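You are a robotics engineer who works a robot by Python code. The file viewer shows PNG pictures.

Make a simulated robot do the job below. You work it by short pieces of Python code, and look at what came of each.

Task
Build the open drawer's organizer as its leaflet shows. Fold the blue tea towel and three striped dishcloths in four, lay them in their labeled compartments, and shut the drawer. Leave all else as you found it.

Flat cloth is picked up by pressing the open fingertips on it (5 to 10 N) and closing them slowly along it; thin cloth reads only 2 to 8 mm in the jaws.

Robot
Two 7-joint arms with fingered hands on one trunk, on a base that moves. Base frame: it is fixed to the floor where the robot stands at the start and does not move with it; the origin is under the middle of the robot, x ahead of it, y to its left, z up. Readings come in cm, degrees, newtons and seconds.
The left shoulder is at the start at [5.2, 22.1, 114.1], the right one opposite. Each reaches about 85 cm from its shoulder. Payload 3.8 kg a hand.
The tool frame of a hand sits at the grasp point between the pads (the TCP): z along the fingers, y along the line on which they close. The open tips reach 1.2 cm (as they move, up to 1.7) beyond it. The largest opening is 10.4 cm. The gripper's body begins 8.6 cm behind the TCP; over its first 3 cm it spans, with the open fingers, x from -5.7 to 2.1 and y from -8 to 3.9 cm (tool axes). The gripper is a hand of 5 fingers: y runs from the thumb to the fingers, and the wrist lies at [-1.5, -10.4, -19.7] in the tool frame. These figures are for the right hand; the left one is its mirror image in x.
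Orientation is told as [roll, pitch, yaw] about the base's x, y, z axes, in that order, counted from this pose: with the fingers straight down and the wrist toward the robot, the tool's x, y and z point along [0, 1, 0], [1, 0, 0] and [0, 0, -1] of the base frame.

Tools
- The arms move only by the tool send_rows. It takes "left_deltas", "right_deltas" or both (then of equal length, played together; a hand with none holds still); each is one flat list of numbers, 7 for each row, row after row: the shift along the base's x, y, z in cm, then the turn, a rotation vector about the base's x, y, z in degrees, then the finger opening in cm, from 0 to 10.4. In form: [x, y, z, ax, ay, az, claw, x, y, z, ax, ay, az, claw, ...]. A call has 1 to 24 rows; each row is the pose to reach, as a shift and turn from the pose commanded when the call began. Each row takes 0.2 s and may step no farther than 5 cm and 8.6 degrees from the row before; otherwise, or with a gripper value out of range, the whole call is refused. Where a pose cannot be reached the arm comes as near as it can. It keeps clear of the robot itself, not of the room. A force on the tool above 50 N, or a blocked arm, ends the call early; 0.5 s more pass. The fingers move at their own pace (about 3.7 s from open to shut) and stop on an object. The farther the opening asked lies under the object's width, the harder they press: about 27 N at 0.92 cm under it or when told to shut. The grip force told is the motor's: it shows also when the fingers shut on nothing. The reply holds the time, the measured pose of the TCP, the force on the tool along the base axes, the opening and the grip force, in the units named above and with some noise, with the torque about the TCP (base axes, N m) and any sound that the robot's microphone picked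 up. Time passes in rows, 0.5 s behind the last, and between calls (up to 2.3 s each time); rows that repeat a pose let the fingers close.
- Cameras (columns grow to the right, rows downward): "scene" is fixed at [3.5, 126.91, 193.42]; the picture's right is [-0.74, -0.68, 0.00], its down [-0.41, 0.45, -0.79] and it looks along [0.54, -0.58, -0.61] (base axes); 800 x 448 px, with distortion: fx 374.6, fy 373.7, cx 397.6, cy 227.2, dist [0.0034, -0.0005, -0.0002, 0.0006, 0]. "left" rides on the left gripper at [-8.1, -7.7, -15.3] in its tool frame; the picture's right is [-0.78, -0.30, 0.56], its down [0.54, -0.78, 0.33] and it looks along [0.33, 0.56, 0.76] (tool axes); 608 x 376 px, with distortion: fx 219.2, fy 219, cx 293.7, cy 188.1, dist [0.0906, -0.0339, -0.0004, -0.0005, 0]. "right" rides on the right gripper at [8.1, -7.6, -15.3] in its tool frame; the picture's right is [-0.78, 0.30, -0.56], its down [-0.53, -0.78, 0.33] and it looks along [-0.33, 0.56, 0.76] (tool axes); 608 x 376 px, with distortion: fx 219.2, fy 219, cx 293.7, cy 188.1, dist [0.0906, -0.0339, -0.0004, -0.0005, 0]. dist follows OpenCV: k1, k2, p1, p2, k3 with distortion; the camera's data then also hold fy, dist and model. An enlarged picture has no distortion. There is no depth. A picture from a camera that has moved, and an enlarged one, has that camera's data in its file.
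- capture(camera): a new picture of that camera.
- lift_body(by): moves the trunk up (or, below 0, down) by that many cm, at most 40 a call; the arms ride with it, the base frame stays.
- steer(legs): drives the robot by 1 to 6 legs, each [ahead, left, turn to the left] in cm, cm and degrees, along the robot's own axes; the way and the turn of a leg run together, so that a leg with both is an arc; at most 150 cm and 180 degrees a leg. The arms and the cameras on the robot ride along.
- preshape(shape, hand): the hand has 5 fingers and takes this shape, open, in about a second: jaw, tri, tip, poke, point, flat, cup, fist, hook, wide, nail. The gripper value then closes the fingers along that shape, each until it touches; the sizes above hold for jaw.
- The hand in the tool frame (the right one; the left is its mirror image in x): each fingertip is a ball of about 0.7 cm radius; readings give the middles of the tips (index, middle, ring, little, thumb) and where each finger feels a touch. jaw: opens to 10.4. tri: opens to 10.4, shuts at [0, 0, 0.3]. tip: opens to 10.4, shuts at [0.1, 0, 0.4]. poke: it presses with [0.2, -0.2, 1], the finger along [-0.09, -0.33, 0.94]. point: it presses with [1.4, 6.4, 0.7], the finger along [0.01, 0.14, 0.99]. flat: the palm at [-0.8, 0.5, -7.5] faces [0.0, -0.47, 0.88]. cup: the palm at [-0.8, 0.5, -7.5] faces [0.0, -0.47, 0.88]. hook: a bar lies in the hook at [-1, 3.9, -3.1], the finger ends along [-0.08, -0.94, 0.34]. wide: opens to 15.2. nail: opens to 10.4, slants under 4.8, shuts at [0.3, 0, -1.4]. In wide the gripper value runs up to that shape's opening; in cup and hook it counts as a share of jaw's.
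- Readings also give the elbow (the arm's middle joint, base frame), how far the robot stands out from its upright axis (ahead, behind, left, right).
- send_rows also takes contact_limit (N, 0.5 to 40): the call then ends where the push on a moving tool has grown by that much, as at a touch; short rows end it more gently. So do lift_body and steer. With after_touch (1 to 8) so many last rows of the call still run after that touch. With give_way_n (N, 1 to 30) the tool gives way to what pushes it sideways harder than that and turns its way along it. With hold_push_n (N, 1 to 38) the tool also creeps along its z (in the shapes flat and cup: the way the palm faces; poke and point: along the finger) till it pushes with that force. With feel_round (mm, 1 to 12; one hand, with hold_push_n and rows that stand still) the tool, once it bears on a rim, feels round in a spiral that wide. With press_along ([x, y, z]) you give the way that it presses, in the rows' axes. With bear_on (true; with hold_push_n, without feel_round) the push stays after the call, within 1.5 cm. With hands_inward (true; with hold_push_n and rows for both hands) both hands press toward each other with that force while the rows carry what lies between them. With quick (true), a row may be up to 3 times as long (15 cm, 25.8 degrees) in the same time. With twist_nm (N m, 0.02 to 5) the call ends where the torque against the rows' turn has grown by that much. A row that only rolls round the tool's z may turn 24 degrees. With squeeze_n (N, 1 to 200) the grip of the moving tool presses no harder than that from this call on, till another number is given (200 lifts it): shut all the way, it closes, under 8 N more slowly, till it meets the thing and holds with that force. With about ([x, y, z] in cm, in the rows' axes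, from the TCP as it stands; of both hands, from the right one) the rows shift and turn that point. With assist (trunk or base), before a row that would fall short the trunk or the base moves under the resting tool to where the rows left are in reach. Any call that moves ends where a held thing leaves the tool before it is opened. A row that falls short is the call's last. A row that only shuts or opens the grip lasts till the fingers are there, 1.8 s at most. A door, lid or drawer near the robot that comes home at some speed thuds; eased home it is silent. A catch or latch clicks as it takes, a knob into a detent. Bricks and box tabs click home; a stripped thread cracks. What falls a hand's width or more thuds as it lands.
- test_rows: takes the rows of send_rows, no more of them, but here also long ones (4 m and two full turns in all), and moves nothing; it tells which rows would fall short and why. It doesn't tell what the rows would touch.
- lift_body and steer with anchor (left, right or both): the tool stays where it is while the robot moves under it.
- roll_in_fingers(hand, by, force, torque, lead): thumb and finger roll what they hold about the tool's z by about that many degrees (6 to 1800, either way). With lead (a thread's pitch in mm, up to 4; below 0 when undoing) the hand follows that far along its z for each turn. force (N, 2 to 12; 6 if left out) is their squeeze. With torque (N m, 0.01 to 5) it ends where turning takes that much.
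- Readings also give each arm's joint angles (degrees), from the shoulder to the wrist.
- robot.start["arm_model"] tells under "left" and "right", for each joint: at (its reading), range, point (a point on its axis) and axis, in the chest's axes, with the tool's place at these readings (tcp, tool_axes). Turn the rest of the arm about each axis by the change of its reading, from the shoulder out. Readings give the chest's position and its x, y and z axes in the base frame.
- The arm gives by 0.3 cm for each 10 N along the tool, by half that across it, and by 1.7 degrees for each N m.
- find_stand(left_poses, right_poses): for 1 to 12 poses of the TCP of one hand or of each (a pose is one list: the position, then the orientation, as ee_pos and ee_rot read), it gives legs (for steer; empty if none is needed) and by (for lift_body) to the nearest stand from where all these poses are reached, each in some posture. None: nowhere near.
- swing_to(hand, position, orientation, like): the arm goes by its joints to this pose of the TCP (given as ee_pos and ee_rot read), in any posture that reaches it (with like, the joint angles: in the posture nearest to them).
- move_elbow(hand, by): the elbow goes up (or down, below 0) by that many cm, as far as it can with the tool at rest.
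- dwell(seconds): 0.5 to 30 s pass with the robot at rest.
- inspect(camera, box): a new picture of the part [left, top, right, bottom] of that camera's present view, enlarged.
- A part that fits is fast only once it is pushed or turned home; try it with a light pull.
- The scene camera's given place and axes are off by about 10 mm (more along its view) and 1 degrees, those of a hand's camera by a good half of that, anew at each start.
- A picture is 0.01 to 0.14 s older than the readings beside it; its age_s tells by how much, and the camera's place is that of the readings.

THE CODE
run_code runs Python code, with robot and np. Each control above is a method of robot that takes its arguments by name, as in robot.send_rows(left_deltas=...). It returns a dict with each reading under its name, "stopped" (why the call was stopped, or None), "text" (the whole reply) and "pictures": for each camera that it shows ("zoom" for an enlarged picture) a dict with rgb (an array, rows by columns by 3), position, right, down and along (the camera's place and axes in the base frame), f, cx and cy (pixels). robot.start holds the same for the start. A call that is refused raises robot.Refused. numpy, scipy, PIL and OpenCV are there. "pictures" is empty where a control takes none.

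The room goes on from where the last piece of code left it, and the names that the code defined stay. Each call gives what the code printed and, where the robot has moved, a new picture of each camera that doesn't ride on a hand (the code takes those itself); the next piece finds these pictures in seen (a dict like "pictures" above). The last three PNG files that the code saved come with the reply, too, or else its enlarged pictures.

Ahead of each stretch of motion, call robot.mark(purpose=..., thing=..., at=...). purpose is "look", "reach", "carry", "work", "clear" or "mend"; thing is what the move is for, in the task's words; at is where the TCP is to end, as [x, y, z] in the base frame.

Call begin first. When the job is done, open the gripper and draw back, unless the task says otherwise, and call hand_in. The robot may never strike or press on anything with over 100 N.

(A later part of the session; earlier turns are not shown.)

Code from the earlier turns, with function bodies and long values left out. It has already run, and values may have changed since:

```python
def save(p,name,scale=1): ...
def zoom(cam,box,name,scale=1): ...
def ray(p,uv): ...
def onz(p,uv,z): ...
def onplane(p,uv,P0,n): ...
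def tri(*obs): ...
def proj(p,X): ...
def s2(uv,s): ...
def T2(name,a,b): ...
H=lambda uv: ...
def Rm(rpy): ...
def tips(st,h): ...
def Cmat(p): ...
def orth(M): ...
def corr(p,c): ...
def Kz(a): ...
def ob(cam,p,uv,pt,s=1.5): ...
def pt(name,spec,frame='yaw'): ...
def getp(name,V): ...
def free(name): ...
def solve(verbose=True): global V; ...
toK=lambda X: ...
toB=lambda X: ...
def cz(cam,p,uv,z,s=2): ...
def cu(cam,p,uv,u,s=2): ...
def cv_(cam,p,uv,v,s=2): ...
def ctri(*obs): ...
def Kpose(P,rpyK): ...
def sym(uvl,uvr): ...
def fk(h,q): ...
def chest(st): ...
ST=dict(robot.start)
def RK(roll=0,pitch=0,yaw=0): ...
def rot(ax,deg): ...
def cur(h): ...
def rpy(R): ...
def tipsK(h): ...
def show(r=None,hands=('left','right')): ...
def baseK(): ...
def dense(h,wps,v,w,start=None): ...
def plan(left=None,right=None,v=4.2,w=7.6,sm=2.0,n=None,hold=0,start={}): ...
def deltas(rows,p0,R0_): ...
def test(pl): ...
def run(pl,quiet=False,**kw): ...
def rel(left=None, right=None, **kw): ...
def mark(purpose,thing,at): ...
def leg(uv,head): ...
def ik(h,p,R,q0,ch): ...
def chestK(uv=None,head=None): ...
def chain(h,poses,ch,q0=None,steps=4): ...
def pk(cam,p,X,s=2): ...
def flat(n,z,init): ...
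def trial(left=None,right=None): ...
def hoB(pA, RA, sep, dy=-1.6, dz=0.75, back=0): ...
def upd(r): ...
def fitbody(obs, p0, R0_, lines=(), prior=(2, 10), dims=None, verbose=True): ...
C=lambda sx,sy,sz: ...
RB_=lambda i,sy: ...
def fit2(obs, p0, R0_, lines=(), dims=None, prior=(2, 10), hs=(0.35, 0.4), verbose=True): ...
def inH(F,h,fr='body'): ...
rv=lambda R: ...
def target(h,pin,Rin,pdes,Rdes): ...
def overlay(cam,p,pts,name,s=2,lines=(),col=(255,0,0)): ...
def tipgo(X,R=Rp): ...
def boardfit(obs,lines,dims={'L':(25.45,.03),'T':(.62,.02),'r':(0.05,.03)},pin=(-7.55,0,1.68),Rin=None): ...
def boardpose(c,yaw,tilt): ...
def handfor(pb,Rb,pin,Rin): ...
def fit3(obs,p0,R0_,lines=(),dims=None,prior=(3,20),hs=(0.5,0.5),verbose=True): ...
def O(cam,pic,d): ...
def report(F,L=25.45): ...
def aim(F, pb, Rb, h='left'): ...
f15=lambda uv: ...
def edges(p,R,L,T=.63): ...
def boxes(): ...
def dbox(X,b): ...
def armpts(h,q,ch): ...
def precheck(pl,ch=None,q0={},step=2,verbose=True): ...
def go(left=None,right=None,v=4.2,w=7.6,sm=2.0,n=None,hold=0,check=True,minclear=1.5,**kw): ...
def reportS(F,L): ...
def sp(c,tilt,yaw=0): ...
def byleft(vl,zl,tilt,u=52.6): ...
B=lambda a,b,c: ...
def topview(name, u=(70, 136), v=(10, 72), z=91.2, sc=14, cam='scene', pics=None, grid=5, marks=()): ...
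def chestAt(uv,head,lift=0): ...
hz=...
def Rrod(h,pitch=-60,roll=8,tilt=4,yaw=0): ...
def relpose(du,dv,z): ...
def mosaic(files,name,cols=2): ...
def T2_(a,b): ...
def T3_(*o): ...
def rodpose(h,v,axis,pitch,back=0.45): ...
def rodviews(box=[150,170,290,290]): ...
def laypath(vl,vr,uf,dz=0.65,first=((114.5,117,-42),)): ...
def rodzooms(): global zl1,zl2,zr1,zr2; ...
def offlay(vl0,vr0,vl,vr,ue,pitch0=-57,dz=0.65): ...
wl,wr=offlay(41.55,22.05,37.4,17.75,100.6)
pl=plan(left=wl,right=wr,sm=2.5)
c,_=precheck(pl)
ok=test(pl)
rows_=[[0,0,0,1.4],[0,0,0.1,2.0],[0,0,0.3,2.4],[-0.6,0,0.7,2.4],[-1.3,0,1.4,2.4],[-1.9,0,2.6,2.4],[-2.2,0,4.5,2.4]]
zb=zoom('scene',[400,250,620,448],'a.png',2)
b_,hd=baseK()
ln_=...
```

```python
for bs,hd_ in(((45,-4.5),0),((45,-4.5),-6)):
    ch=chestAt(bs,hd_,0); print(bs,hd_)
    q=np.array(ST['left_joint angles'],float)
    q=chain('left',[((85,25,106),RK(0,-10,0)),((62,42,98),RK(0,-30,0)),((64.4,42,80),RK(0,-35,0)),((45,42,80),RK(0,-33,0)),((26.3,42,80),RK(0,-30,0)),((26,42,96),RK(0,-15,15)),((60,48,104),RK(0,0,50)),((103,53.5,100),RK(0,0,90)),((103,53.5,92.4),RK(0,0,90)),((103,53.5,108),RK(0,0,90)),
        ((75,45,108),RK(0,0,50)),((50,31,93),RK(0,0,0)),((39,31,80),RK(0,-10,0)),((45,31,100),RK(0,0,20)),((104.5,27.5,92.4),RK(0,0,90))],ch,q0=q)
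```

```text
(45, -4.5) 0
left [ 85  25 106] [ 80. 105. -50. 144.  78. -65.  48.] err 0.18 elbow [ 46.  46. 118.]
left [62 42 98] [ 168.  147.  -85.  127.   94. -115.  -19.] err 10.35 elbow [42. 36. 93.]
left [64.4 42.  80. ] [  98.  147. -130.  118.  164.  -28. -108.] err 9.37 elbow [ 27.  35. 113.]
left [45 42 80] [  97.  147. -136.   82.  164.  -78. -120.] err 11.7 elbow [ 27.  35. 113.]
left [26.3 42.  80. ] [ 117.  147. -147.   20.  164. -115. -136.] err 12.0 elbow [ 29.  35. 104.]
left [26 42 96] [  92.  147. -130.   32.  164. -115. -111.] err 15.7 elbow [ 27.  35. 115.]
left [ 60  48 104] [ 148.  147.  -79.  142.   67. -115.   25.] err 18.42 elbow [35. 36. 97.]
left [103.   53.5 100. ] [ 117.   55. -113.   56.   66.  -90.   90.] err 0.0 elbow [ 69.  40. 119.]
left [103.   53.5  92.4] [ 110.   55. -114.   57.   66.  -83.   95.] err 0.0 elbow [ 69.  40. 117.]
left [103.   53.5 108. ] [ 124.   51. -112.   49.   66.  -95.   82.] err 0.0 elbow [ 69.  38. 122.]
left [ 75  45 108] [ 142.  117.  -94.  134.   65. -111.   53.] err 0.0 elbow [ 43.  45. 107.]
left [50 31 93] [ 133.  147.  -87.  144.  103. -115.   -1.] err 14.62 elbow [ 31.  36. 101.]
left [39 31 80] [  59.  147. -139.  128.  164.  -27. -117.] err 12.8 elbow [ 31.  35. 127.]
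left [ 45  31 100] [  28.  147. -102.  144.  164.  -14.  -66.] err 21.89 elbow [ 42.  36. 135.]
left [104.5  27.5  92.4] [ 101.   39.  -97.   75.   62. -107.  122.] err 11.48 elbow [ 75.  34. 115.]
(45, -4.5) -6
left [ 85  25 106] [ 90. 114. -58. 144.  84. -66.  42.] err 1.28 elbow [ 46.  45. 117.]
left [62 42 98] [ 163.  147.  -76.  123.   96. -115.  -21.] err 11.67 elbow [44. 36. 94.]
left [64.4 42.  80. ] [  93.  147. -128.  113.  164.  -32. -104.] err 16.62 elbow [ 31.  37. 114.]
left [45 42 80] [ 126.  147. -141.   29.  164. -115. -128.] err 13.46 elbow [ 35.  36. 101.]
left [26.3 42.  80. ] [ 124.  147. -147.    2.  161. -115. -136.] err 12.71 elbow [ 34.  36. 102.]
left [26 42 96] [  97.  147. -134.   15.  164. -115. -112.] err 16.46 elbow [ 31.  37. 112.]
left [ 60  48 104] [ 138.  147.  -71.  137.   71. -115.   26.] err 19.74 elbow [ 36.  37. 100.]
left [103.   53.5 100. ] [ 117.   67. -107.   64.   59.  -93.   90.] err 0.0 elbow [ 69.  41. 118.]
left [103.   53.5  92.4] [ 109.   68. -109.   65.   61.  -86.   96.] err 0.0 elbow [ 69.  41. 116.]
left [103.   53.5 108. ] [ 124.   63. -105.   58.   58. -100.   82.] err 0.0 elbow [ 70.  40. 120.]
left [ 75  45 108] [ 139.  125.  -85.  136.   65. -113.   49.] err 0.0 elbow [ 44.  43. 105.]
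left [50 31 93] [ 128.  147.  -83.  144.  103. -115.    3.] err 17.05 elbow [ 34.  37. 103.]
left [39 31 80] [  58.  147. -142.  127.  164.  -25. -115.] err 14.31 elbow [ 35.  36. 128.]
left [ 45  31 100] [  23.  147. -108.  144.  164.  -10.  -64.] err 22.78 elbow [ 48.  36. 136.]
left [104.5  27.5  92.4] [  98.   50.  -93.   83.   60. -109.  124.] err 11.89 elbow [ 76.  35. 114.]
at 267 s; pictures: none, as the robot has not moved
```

```python
qn=[78,38,-62,100,38,-75,50]
print('red pick'); ch=chestAt((39.5,32.5),25,0)
q=chain('right',[((100,52,106),RK(0,0,90)),((103.2,53.5,92),RK(0,0,90)),((103.2,53.5,107),RK(0,0,90)),((88,45,112),RK(0,-10,85))],ch,q0=qn); qr=q
for bs,hd_ in(((46,-11),60),):
    ch=chestAt(bs,hd_,0); print(bs,hd_)
    print('handle')
    chain('left',[((55,50,102),RK(0,-15,25)),((62,40,95),RK(0,-30,0)),((64.4,40,80),RK(0,-35,0)),((45,40,80),RK(0,-33,0)),((26.3,40,80),RK(0,-30,0)),((24,44,98),RK(0,-10,30))],ch,q0=qn)
    print('place')
    chain('right',[((70,35,110),RK(0,-10,90)),((44,37,94),RK(0,-20,90)),((44,25,80),RK(0,-10,90)),((50,25,100),RK(0,-10,90)),((104.5,27.5,102),RK(0,0,90)),((104.5,27.5,92),RK(0,0,90)),((104.5,27.5,107),RK(0,0,90)),
         ((85,46,92.5),RK(0,0,90)),((85,46,110),RK(0,0,90)),((48,57,96),RK(0,-45,90)),((48,43,80),RK(0,-15,90))],ch,q0=qr)
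    print('two hands, towel')
    chain('left',[((70,46,104),RK(0,0,80)),((77,46,92.5),RK(0,0,90)),((77,46,110),RK(0,0,90)),((41,57,96),RK(0,-45,90)),((41,43,80),RK(0,-15,90))],ch,q0=qn)
```

```text
red pick
right [100  52 106] [ 91.  23. -52.  62.  85. -85. -30.] err 0.0 elbow [ 83.  18. 112.]
right [103.2  53.5  92. ] [ 81.  18. -55.  51.  82. -73. -42.] err 0.0 elbow [ 82.  20. 107.]
right [103.2  53.5 107. ] [ 97.  15. -53.  43.  85. -85. -39.] err 0.0 elbow [ 82.  22. 115.]
right [ 88  45 112] [ 80.  45. -40. 108.  91. -81.  -3.] err 0.0 elbow [ 81.   6. 109.]
(46, -11) 60
handle
left [ 55  50 102] [ 70.  67. -49. 106.  84. -55.  -1.] err 0.0 elbow [ 13.  29. 109.]
left [62 40 95] [ 50.  63. -46. 111. 106. -36. -38.] err 0.0 elbow [ 14.  27. 104.]
left [64.4 40.  80. ] [ 32.  47. -42.  94. 115. -31. -71.] err 0.0 elbow [17. 24. 96.]
left [45 40 80] [ -8.  67.  -6. 102. 141. -44. -95.] err 0.0 elbow [  6.  17. 102.]
left [26.3 40.  80. ] [ -39.   61.   31.   89.  142.  -70. -103.] err 0.0 elbow [  3.  11. 104.]
left [24 44 98] [-59.  59.  79. 115. 111. -65. -39.] err 0.0 elbow [  1.   8. 109.]
place
right [ 70  35 110] [ 88.  27. -56. 108.  57. -86.  40.] err 0.0 elbow [ 91.   0. 111.]
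right [44 37 94] [ 77.  -6. -85. 100.  16. -83.  72.] err 0.0 elbow [ 76.   9. 104.]
right [44 25 80] [  65.    1. -100.  111.    9.  -87.   83.] err 0.0 elbow [78.  5. 98.]
right [ 50  25 100] [  78.    5.  -73.  127.   33. -104.   70.] err 0.0 elbow [ 81.   7. 105.]
right [104.5  27.5 102. ] [ 76.  50. -41.  78.  76. -80. -13.] err 0.0 elbow [ 96. -11. 108.]
right [104.5  27.5  92. ] [ 64.  52. -42.  79.  75. -68. -15.] err 0.0 elbow [ 95. -13. 105.]
right [104.5  27.5 107. ] [ 83.  48. -41.  74.  76. -86. -13.] err 0.0 elbow [ 96. -10. 111.]
right [85.  46.  92.5] [ 79.  17. -56.  62.  56. -67.   5.] err 0.0 elbow [ 87.   3. 106.]
right [ 85  46 110] [ 97.  11. -51.  52.  61. -81.   3.] err 0.0 elbow [ 85.   6. 115.]
right [48 57 96] [ 68. -20. -72.  57. -22. -42.  72.] err 0.0 elbow [ 69.   9. 101.]
right [48 43 80] [ 56.  -8. -77.  78.   3. -63.  57.] err 0.0 elbow [73.  4. 95.]
two hands, towel
left [ 70  46 104] [  89.   21.  -61.   85.   40. -103.   67.] err 0.0 elbow [ 37.  33. 111.]
left [77.  46.  92.5] [ 83.   6. -69.  65.  31. -95.  79.] err 0.0 elbow [ 43.  29. 107.]
left [ 77  46 110] [ 101.    1.  -62.   56.   37. -105.   69.] err 0.0 elbow [ 46.  29. 117.]
left [41 57 96] [ 68.  78. -78. 124. -10. -75. 100.] err 0.0 elbow [  9.  25. 110.]
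left [41 43 80] [ 58.  77. -85. 132.   6. -78. 105.] err 0.0 elbow [  9.  25. 108.]
at 267 s; pictures: none, as the robot has not moved
```

```python
wl=[((92,58,106),RK(0,-10,-10),2.4)]; wr=[((97,15,109),RK(0,-10,5),4.5)]
pl=plan(left=wl,right=wr); c,qq=precheck(pl); test(pl)
ch=chestAt((39.5,32.3),25,0)
q1,e,el=ik('right',np.array([101.5,53,104.]),RK(0,0,90),np.array([88,22,-52,60,85,-82,-33.]),ch); print(q1.round(0),e)
print('left hand then',{k:np.round(np.atleast_2d(v_[0])[-1]).tolist() for k,v_ in armpts('left',qq['left'],ch).items()})
for t_ in np.linspace(0,1,9):
    q=qq['right']+(q1-qq['right'])*t_; a,B_,_p=fk('right',q); A=armpts('right',q,ch)
    m=min((round(float(dbox(X,b)-rad),1),n,bn) for n,(X,rad) in A.items() for bn,b in boxes().items())
    print(round(t_,2),(ch[0]+ch[1]@a).round(0),'cam',A['cam'][0].round(0),m)
```

```text
pre left clear (9.9, 'elbow', 'counter', 0) joint margin (15, 4, 6) err 0.0 end elbow [ 55.  83. 114.] [ 73.  82. -46. 129.  71. -69.  38.]
 pre right clear (10.7, 'palm', 'counter', 0) joint margin (23, 4, 2) err 0.0 end elbow [ 67. -14. 114.] [  94.   58.  -63.  119. -119.   83. -127.]
8 rows: every row is in reach
[ 91.  19. -53.  56.  84. -83. -34.] 0.00020461671713856223
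left hand then {'upper': [29.0, 83.0, 113.0], 'elbow': [29.0, 83.0, 113.0], 'fore': [59.0, 74.0, 123.0], 'wrist': [59.0, 74.0, 123.0], 'cam': [65.0, 66.0, 120.0], 'palm': [71.0, 77.0, 113.0]}
0.0 [ 95.  39. 108.] cam [ 82.  41. 123.] (17.3, 'elbow', 'counter')
0.12 [ 88.  50. 112.] cam [ 84.  42. 130.] (17.1, 'elbow', 'counter')
0.25 [ 85.  55. 124.] cam [ 90.  41. 136.] (16.9, 'elbow', 'counter')
0.38 [ 90.  56. 136.] cam [ 99.  38. 136.] (16.6, 'elbow', 'counter')
0.5 [102.  53. 141.] cam [105.  37. 130.] (16.4, 'cam', 'shelf')
0.62 [114.  50. 136.] cam [107.  39. 122.] (12.4, 'palm', 'shelf')
0.75 [119.  50. 123.] cam [103.  41. 117.] (15.0, 'palm', 'shelf')
0.88 [114.  51. 110.] cam [ 97.  44. 116.] (15.7, 'elbow', 'counter')
1.0 [101.  53. 104.] cam [ 93.  45. 120.] (15.5, 'elbow', 'counter')
at 267 s; pictures: scene
```

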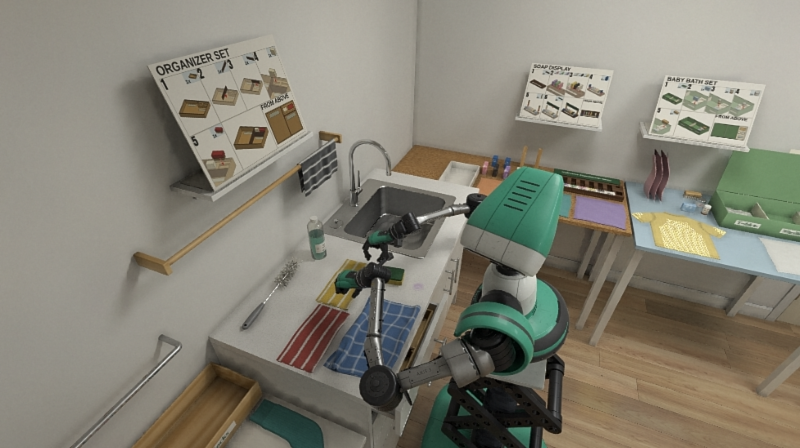

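```python
mark('reach','red striped dishcloth (its middle, for the second fold)',(103.2,53.5,92))
r=run(pl)
if not r['stopped']:
    r=upd(robot.steer(legs=[leg((39.5,32.3),25)])); show(r); print(baseK())
    P_=Kpose(np.array([101.5,53,104.]),[0,0,90])
    try:
        r=upd(robot.swing_to(hand='right',position=P_[:3],orientation=P_[3:],like=[float(x) for x in q1])); show(r)
    except robot.Refused as e: print('refused',e)
```

```text
t 268.6 stopped: None
left joints allow a turn about the tool's z of: [200.0, -150.0] | right joints allow a turn about the tool's z of: [320.0, -30.0] | stops so far: 1
left [ 92.1   58.01 106.02] rpy [ -0.   -9.9 -10.1] F [-0.  -0.3 -0.3] T [ 0.03 -0.02  0.04] open 2.19 grip 0.0 elb [ 55.  82. 114.] q [71, 81, -44, 129, 71, -69, 38]
right [ 96.99  15.05 108.98] rpy [ 0.1 -9.9  5.1] F [ 0.2 -0.1 -0.5] T [ 0.02 -0.02  0.01] open 4.41 grip 0.0 elb [ 67. -13. 114.] q [93, 58, -63, 119, -119, 83, -127]
t 270.4 stopped: None
stops so far: 1
left [ 72.78  75.84 105.94] rpy [-0.  -9.9 14.6] F [-0.  -0.1  0. ] T [0.   0.   0.03] open 2.19 grip 0.1 elb [ 29.  83. 114.] q [71, 81, -44, 129, 71, -69, 38]
right [ 95.19  38.88 108.94] rpy [ 0.1 -9.9 29.8] F [ 0.1 -0.1 -0.5] T [ 0.04 -0.03  0.01] open 4.41 grip 0.1 elb [ 80.   1. 114.] q [93, 58, -63, 119, -119, 83, -127]
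(array([39.86, 31.72]), 24.900000000000002)
t 275.7 stopped: None
stops so far: 1
left [ 72.78  75.84 105.96] rpy [-0.  -9.9 14.6] F [-0.1  0.  -0.2] T [-0.03 -0.03  0.  ] open 2.19 grip 0.1 elb [ 29.  83. 113.] q [71, 81, -44, 129, 71, -69, 38]
right [101.55  52.99 103.95] rpy [-0.1  0.2 90.1] F [ 0.3  0.2 -0.6] T [0.01 0.04 0.03] open 4.41 grip 0.0 elb [ 83.  20. 112.] q [89, 18, -51, 56, 82, -83, -34]
at 276 s; pictures: scene
```

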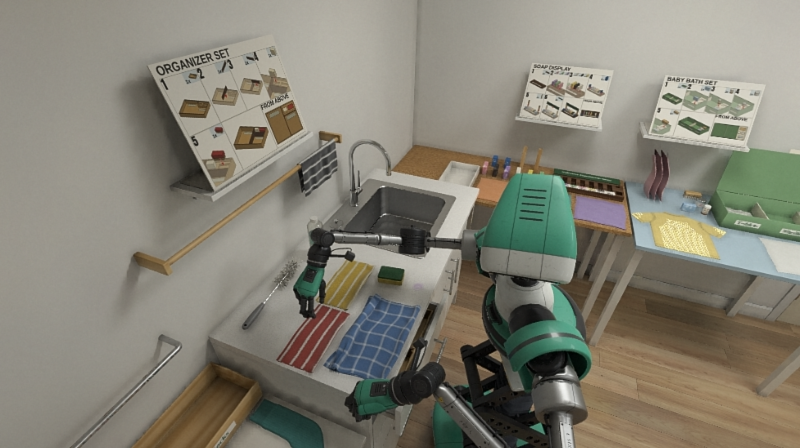

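```python
_=topview('r.png',u=(90,116),v=(36,70),sc=24,cam='right',marks=[(103.2,53.55)])
_=topview('t.png',u=(68,120),v=(10,70),sc=15)
zt_=zoom('scene',[280,280,340,335],'a.png',2); overlay('scene',zt_,tipsK('right')[[0,1,4]],'a.png',2)
print(ST['right_fingertips'])
```

```text
[[0.92, 2.94, 0.36], [-0.89, 2.87, 0.32], [-2.49, -0.7, -5.65], [-3.61, -0.91, -6.28], [0.08, -3.13, 0.31]]
at 276 s; pictures: r.png, t.png, a.png
```

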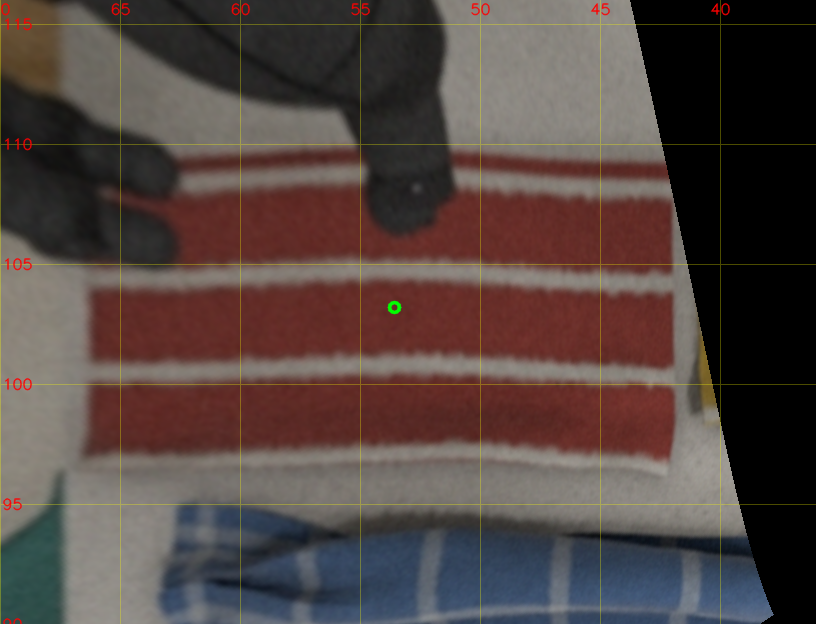

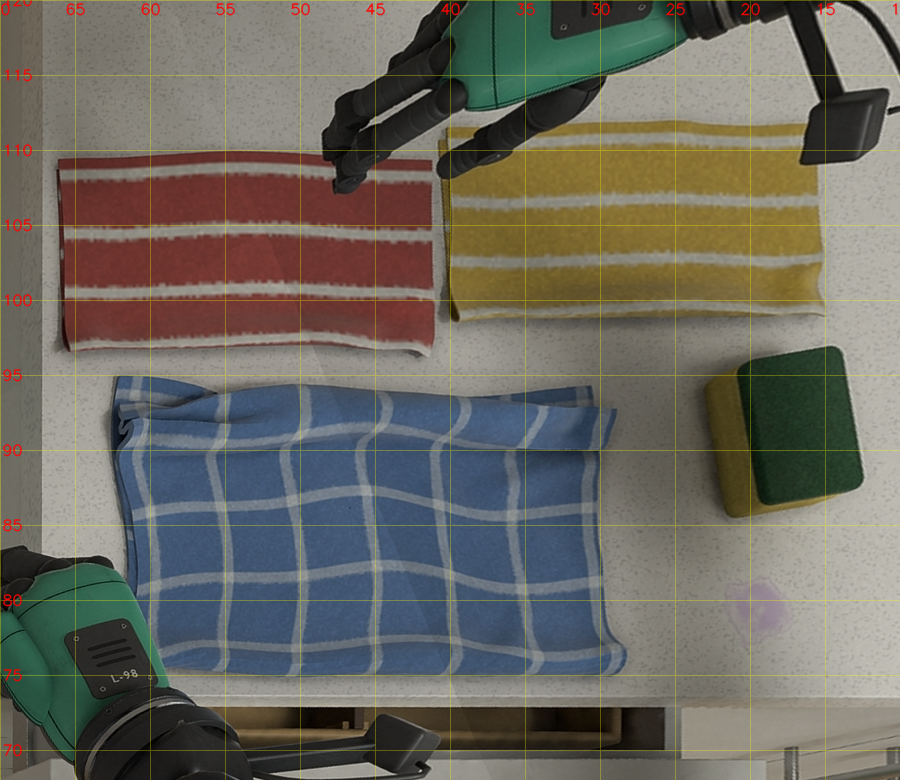

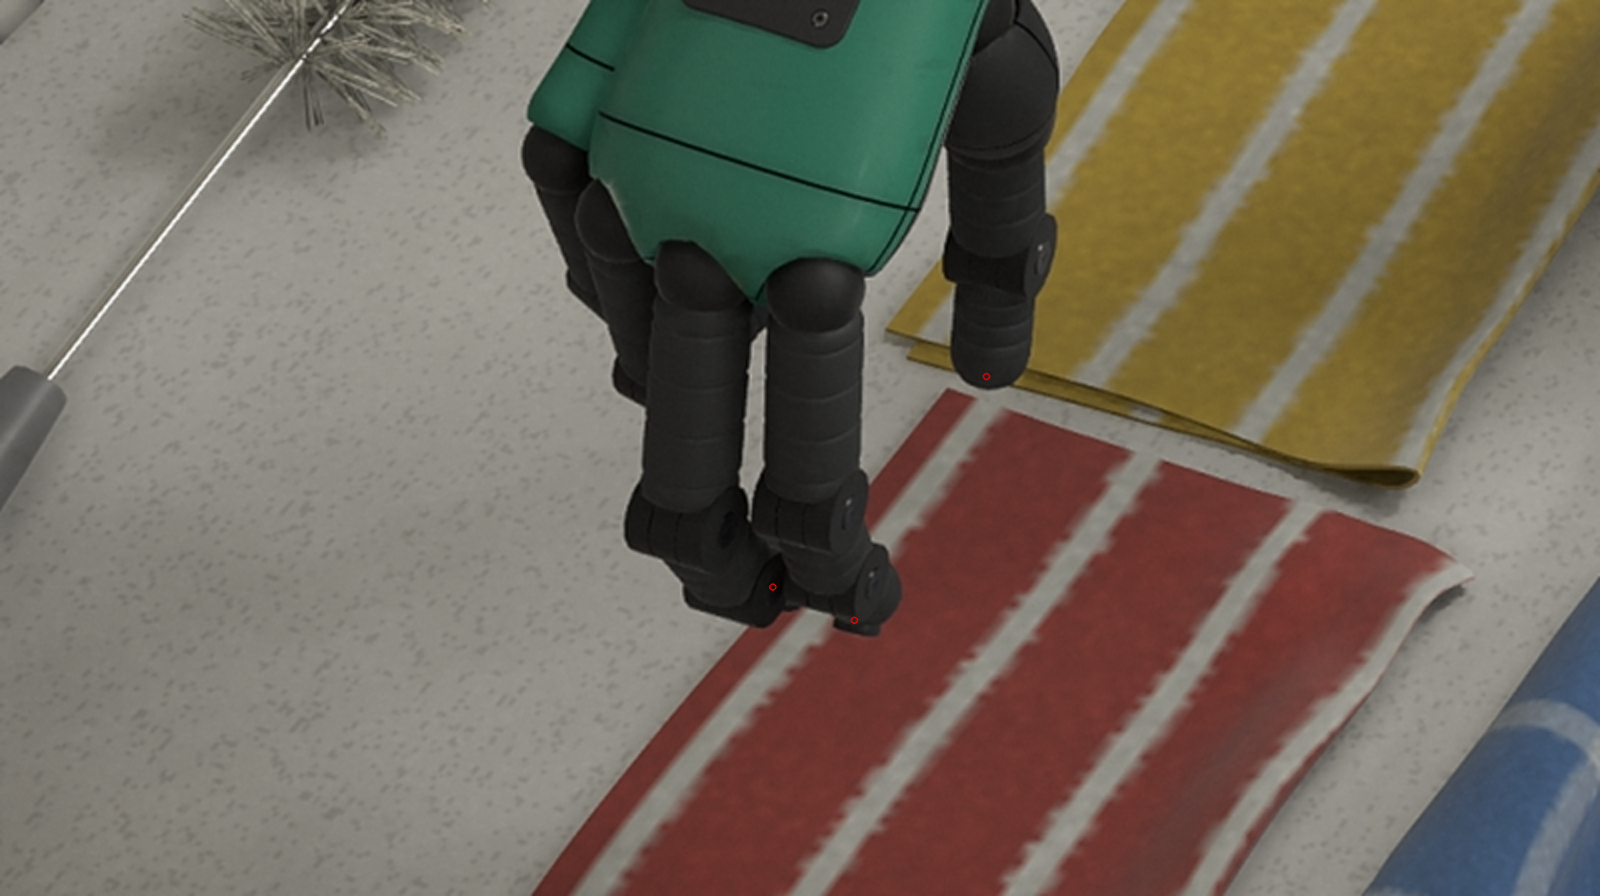

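```python
R90=RK(0,0,90)
def press_close(h,o0,F=7,sq=12,step=0.4,npress=4):
    kw=lambda rows:{h:rows}
    r=rel(**kw([[0,0,0,o0]]*npress),hold_push_n=F)
    if r['stopped']: return r
    ops=list(np.round(np.arange(o0-step,0.45,-step),2))+[0,0]
    r=rel(**kw([[0,0,0,float(o)] for o in ops]),hold_push_n=F,squeeze_n=sq)
    print(ST[h+'_fingertips']); return r
r=go(right=[((103.1,54.25,97),R90,4.4),((103.1,54.25,92.5),R90,4.4,1.6)],v=3)
if not r['stopped']:
    mark('work','red striped dishcloth (pinch the middle and lift: second fold)',(103.1,54.25,107))
    r=press_close('right',4.4)
_=zoom('right',[130,100,430,330],'r.png',2)
_=zoom('scene',[265,285,365,380],'a.png',2)
```

```text
pre right clear (5.4, 'palm', 'counter', 7) joint margin (33, 6, 0) err 0.0 end elbow [ 82.  21. 108.] [ 81.  16. -53.  49.  80. -73. -42.]
8 rows: every row is in reach
t 278.2 stopped: None
right joints allow a turn about the tool's z of: [130.0, -10.0] | stops so far: 1
right [103.09  54.23  92.62] rpy [ 0.2 -0.1 89.7] F [ 0.2  0.1 -0.5] T [0.   0.03 0.02] open 4.44 grip 0.1 elb [ 82.  21. 108.] q [81, 16, -54, 49, 80, -73, -42]
t 279.2 stopped: None
right joints allow a turn about the tool's z of: [130.0, -10.0] | stops so far: 1
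right [103.03  54.29  91.93] rpy [ 0.  -0.4 89.7] F [ 0.8 -0.7  7.8] T [0.05 0.01 0.01] open 4.47 grip 0.0 elb [ 81.  21. 107.] q [80, 16, -53, 49, 80, -72, -42]
t 282.5 stopped: None
right joints allow a turn about the tool's z of: [130.0, -10.0] | stops so far: 1
right [102.94  54.44  91.84] rpy [ 0.1 -0.5 89.7] F [0.5 0.9 7.8] T [ 0.11  0.03 -0.01] open 1.14 grip 12.0 elb [ 81.  21. 107.] q [80, 16, -53, 49, 80, -72, -42]
[[0.75, 1.12, 0.29], [-0.87, 1.08, 0.32], [-2.47, -0.56, -6.54], [-3.73, -0.61, -7.08], [0.1, -0.59, 0.1]]
at 283 s; pictures: scene, r.png, a.png
```

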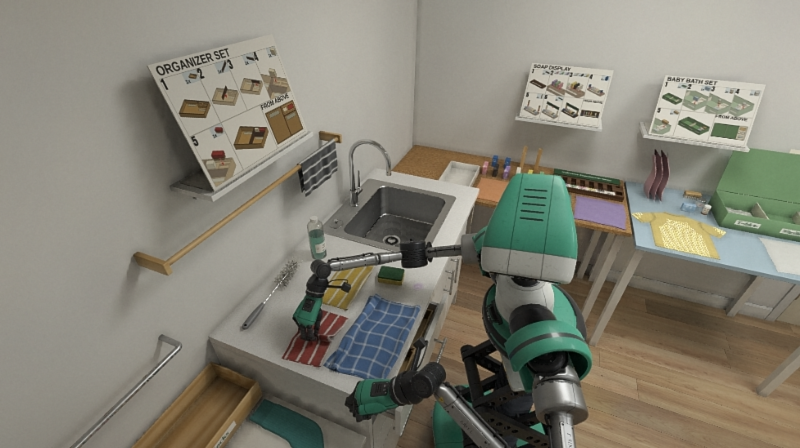

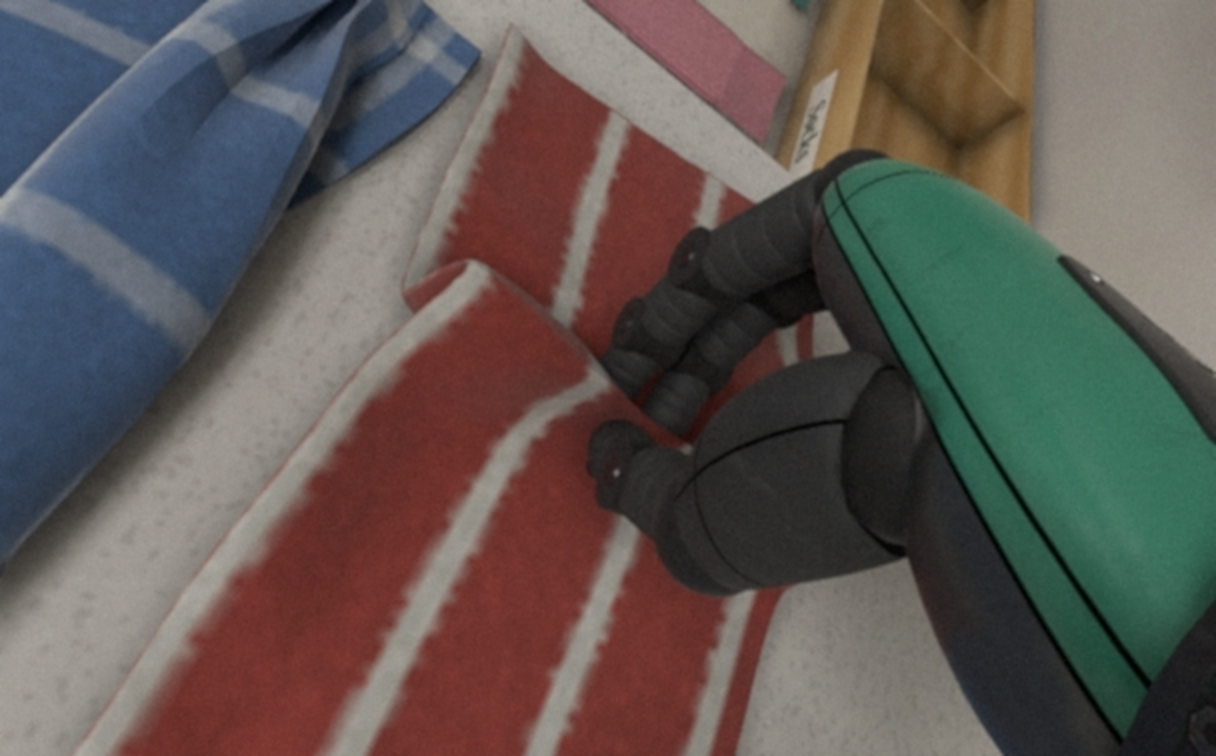

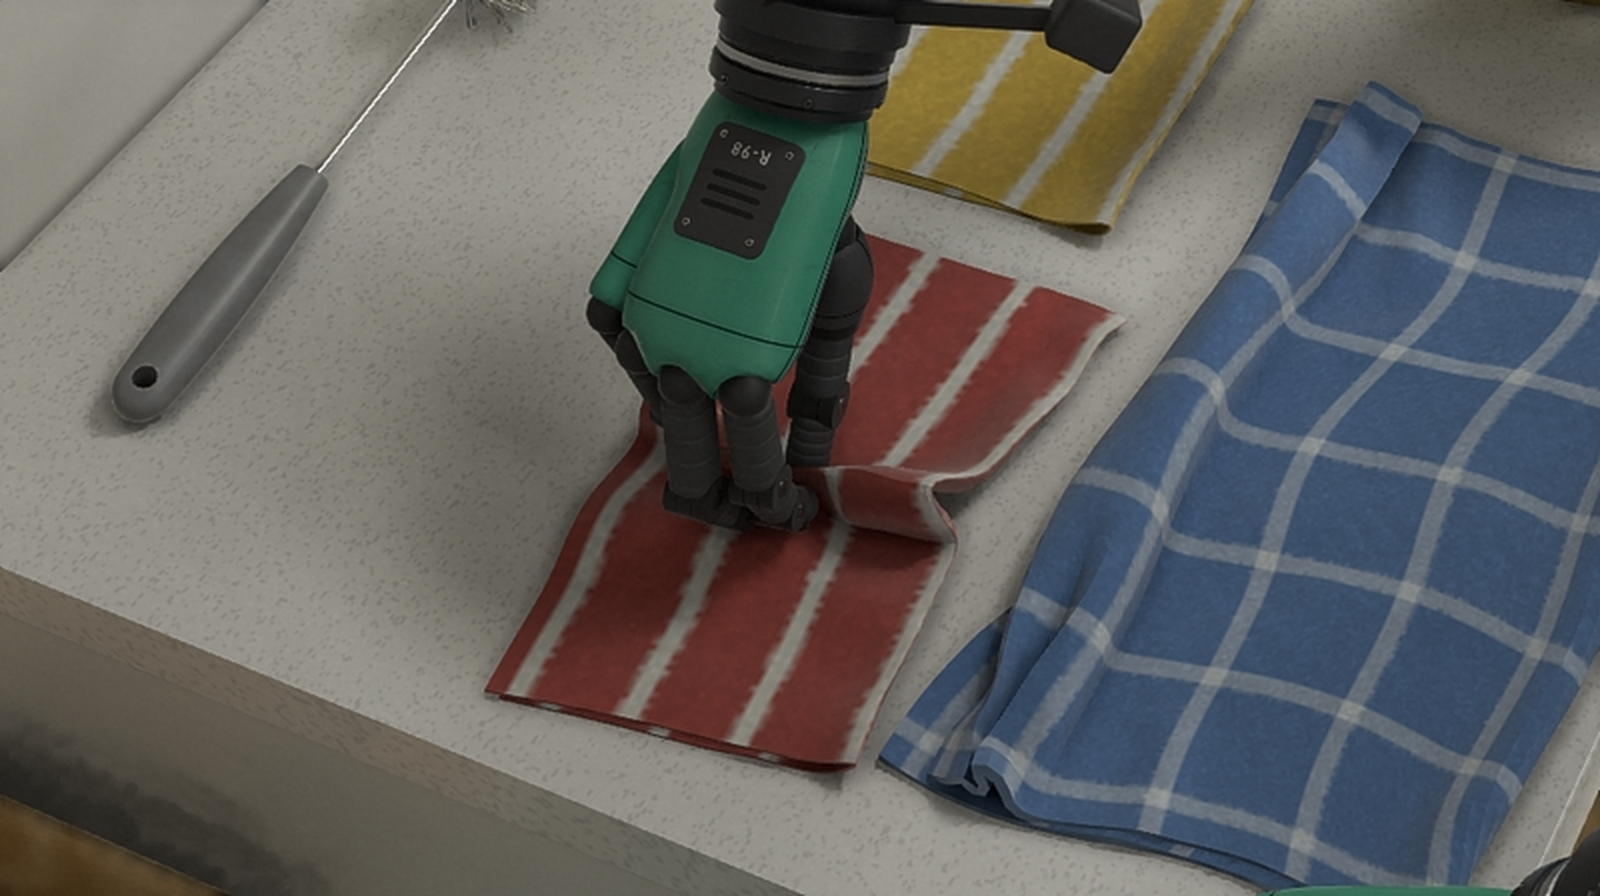

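```python
r=go(right=[((102.9,54.4,95),R90,0,1.2),((102,53.8,107),R90,0,2.2)])
print(ST['right_fingertips'])
_=zoom('right',[60,100,430,376],'r.png',2)
_=zoom('scene',[265,265,365,360],'a.png',2)
Lp=robot.capture(camera='left')['pictures']['left']; save(Lp,'l.png',2)
```

```text
pre right clear (5.0, 'palm', 'counter', 0) joint margin (30, 6, 10) err 0.0 end elbow [ 82.  21. 114.] [ 94.  15. -51.  48.  82. -85. -36.]
11 rows: every row is in reach
t 285.2 stopped: None
right joints allow a turn about the tool's z of: [130.0, -10.0] | stops so far: 1
right [102.1   53.62 106.49] rpy [ 0.   0.3 90.2] F [ 0.4  0.2 -0.9] T [0.02 0.05 0.03] open 0.54 grip 12.0 elb [ 82.  22. 114.] q [93, 15, -49, 49, 81, -86, -36]
[[0.79, 0.95, 0.49], [-0.92, 0.9, 0.33], [-2.47, -0.56, -6.54], [-3.73, -0.61, -7.08], [0.09, -0.62, 0.22]]
at 286 s; pictures: scene, r.png, a.png, l.png
```

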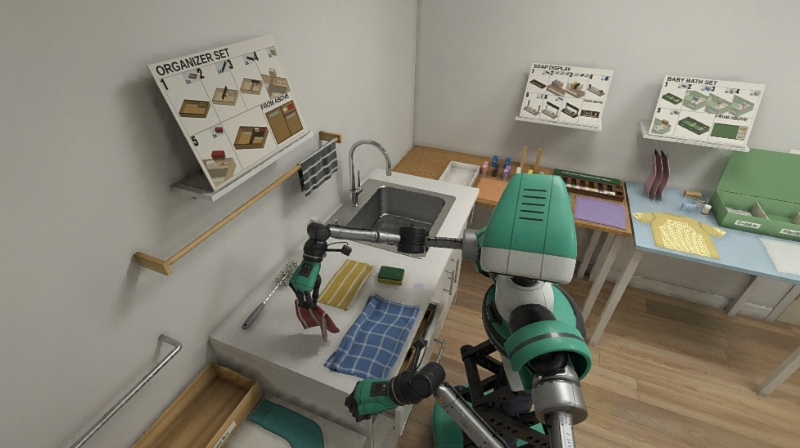

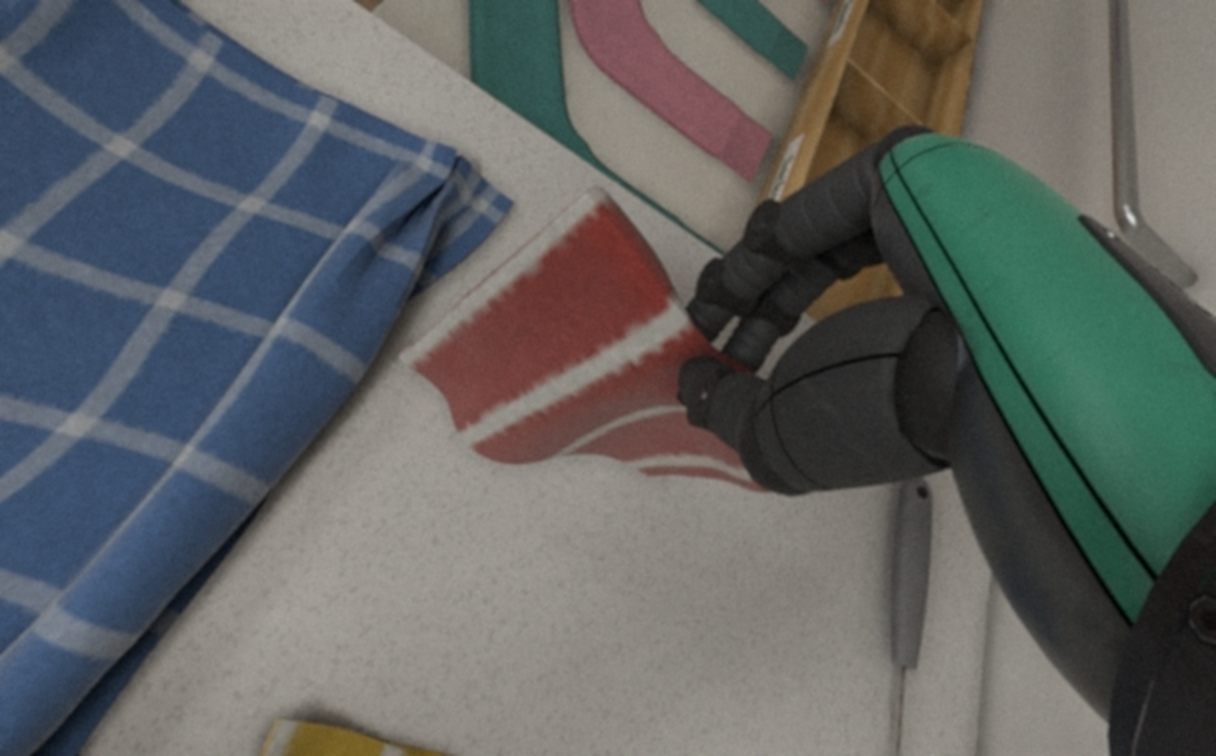

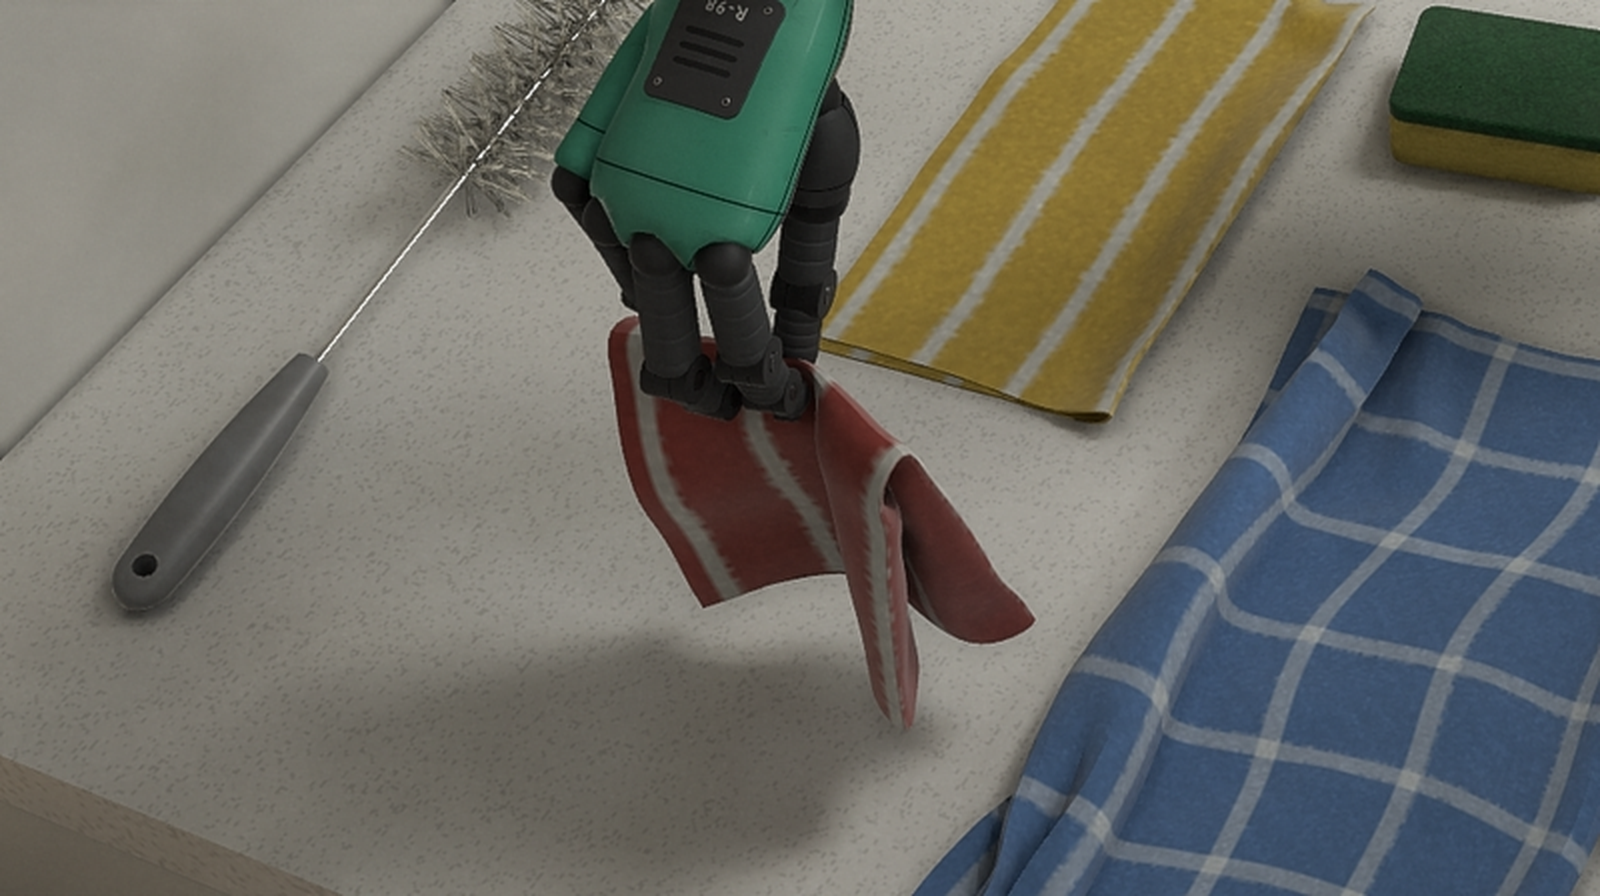

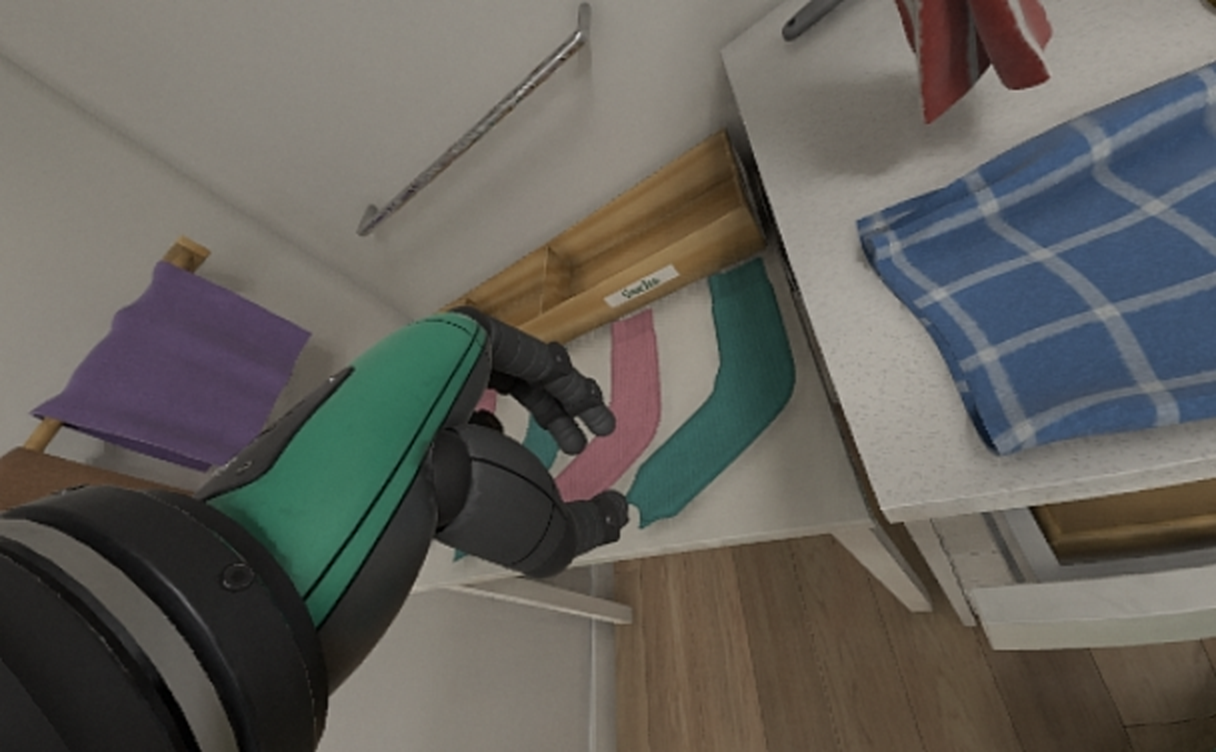

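```python
Sc=robot.capture(camera='scene')['pictures']['scene']
for uv in [(592,343),(579,327),(762,394),(468,290)]: print(uv,cz('scene',Sc,uv,0,1).round(0))
BS=((43.5,-11),60)
def equiv(P,R_,bs=BS):
    b_,hd=baseK(); M=Kz(hd-bs[1]); return np.array([*b_,0])+M@(np.array(P,float)-np.array([*bs[0],0])),M@R_
pl_e,Rl_e=equiv((58,44,103),RK(0,-20,20)); pr_e,Rr_e=equiv((84,28,110),RK(0,0,100))
print(pl_e,rpy(Rl_e),pr_e,rpy(Rr_e))
pl=plan(left=[(pl_e,Rl_e,3.0)],right=[(pr_e,Rr_e,0)],v=3,w=6); c,qq=precheck(pl); test(pl)
seq=[((58,44,103),RK(0,-20,20)),((61,40,92),RK(0,-33,10)),((64.4,40,80),RK(0,-35,10)),((55,40,80),RK(0,-35,10)),((45,40,80),RK(0,-33,15)),((35,40,80),RK(0,-30,20)),((26.3,40,80),RK(0,-30,20)),((23,42,95),RK(0,-15,40))]
chain('left',seq,chestAt(*BS,0),q0=qq['left'])
print(leg(*BS))
```

```text
(592, 343) [ -9. -62.   0.]
(579, 327) [ -1. -72.  -0.]
(762, 394) [-94. -62.   0.]
(468, 290) [ 72. -77.   0.]
[ 83.42  68.3  103.  ] [ -0.  -20.  -15.2] [ 95.44  40.24 110.  ] [ 0.   0.  64.8]
 pre left clear (15.7, 'palm', 'counter', 7) joint margin (16, 4, 0) err 0.0 end elbow [ 38.  83. 108.] [ 67.  63. -49. 115.  76. -51.   7.]
 pre right clear (13.6, 'elbow', 'counter', 6) joint margin (25, 6, 6) err 0.0 end elbow [ 82.   6. 110.] [ 81.  45. -42. 100.  78. -90.   6.]
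8 rows: every row is in reach
left [ 58  44 103] [ 68.  63. -48. 115.  77. -51.   7.] err 0.0 elbow [ 12.  29. 108.]
left [61 40 92] [ 49.  64. -54. 115.  83. -21. -15.] err 0.0 elbow [ 11.  27. 104.]
left [64.4 40.  80. ] [ 38.  49. -54.  99.  96. -13. -46.] err 0.0 elbow [15. 25. 97.]
left [55 40 80] [ 15.  58. -31. 106. 118. -20. -70.] err 0.0 elbow [ 8. 20. 98.]
left [45 40 80] [-17.  63.  -1. 113. 130. -23. -81.] err 0.0 elbow [  3.  15. 101.]
left [35 40 80] [-42.  56.  26. 114. 130. -33. -84.] err 0.0 elbow [  0.   8. 102.]
left [26.3 40.  80. ] [-47.  49.  38. 106. 134. -48. -91.] err 0.0 elbow [  0.   5. 102.]
left [23 42 95] [-66.  50.  77. 126. 106. -48. -32.] err 0.0 elbow [ -2.   3. 109.]
[-26.5, -34.5, 35.2]
at 286 s; pictures: scene
```

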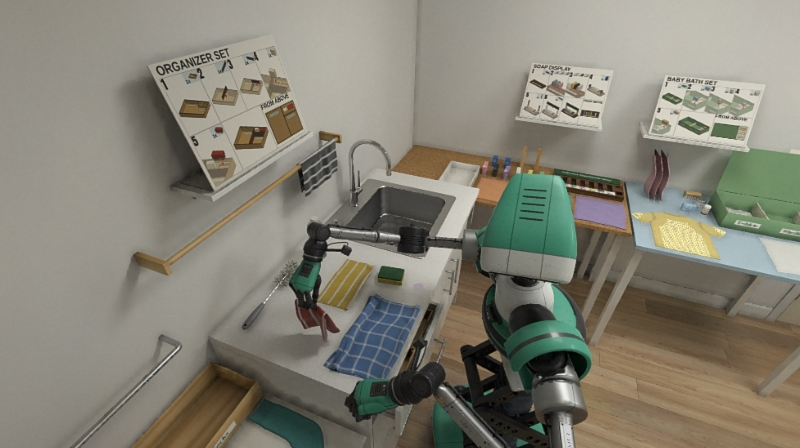

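```python
mark('carry','red striped dishcloth (to the Dishcloths compartment)',(84,28,110))
r=run(pl)
if not r['stopped']:
    r=upd(robot.steer(legs=[leg(*BS)])); show(r); print(baseK())
Lp=robot.capture(camera='left')['pictures']['left']; Rp=robot.capture(camera='right')['pictures']['right']
save(Lp,'l.png',2); save(Rp,'r.png',2)
za=zoom('scene',[340,230,560,420],'a.png',2)
```

```text
t 288.1 stopped: None
left joints allow a turn about the tool's z of: [180.0, -150.0] | right joints allow a turn about the tool's z of: [160.0, -90.0] | stops so far: 1
left [ 83.4   68.23 102.98] rpy [  0.2 -20.  -15.1] F [-0.4  0.1  0. ] T [-0.03  0.01  0.01] open 2.79 grip 0.1 elb [ 38.  83. 108.] q [67, 62, -48, 115, 76, -51, 8]
right [ 95.44  40.26 110.02] rpy [-0.1 -0.2 64.6] F [ 0.2  0.1 -0.9] T [0.03 0.01 0.01] open 0.51 grip 12.4 elb [ 82.   5. 111.] q [83, 46, -44, 100, 79, -89, 7]
t 292.0 stopped: None
stops so far: 1
left [ 58.35  44.14 103.05] rpy [  0.2 -20.   20.4] F [-0.2 -0.3  0. ] T [-0.01 -0.02  0.04] open 2.79 grip 0.0 elb [ 13.  29. 108.] q [67, 62, -48, 115, 76, -52, 8]
right [ 84.37  28.3  109.99] rpy [ -0.1   0.  100.1] F [ 0.1  0.4 -0.7] T [-0.02  0.03  0.02] open 0.51 grip 11.7 elb [ 93.  -8. 111.] q [83, 46, -44, 100, 79, -89, 7]
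(array([ 44.01, -10.47]), 60.3)
at 293 s; pictures: scene, l.png, r.png, a.png
```

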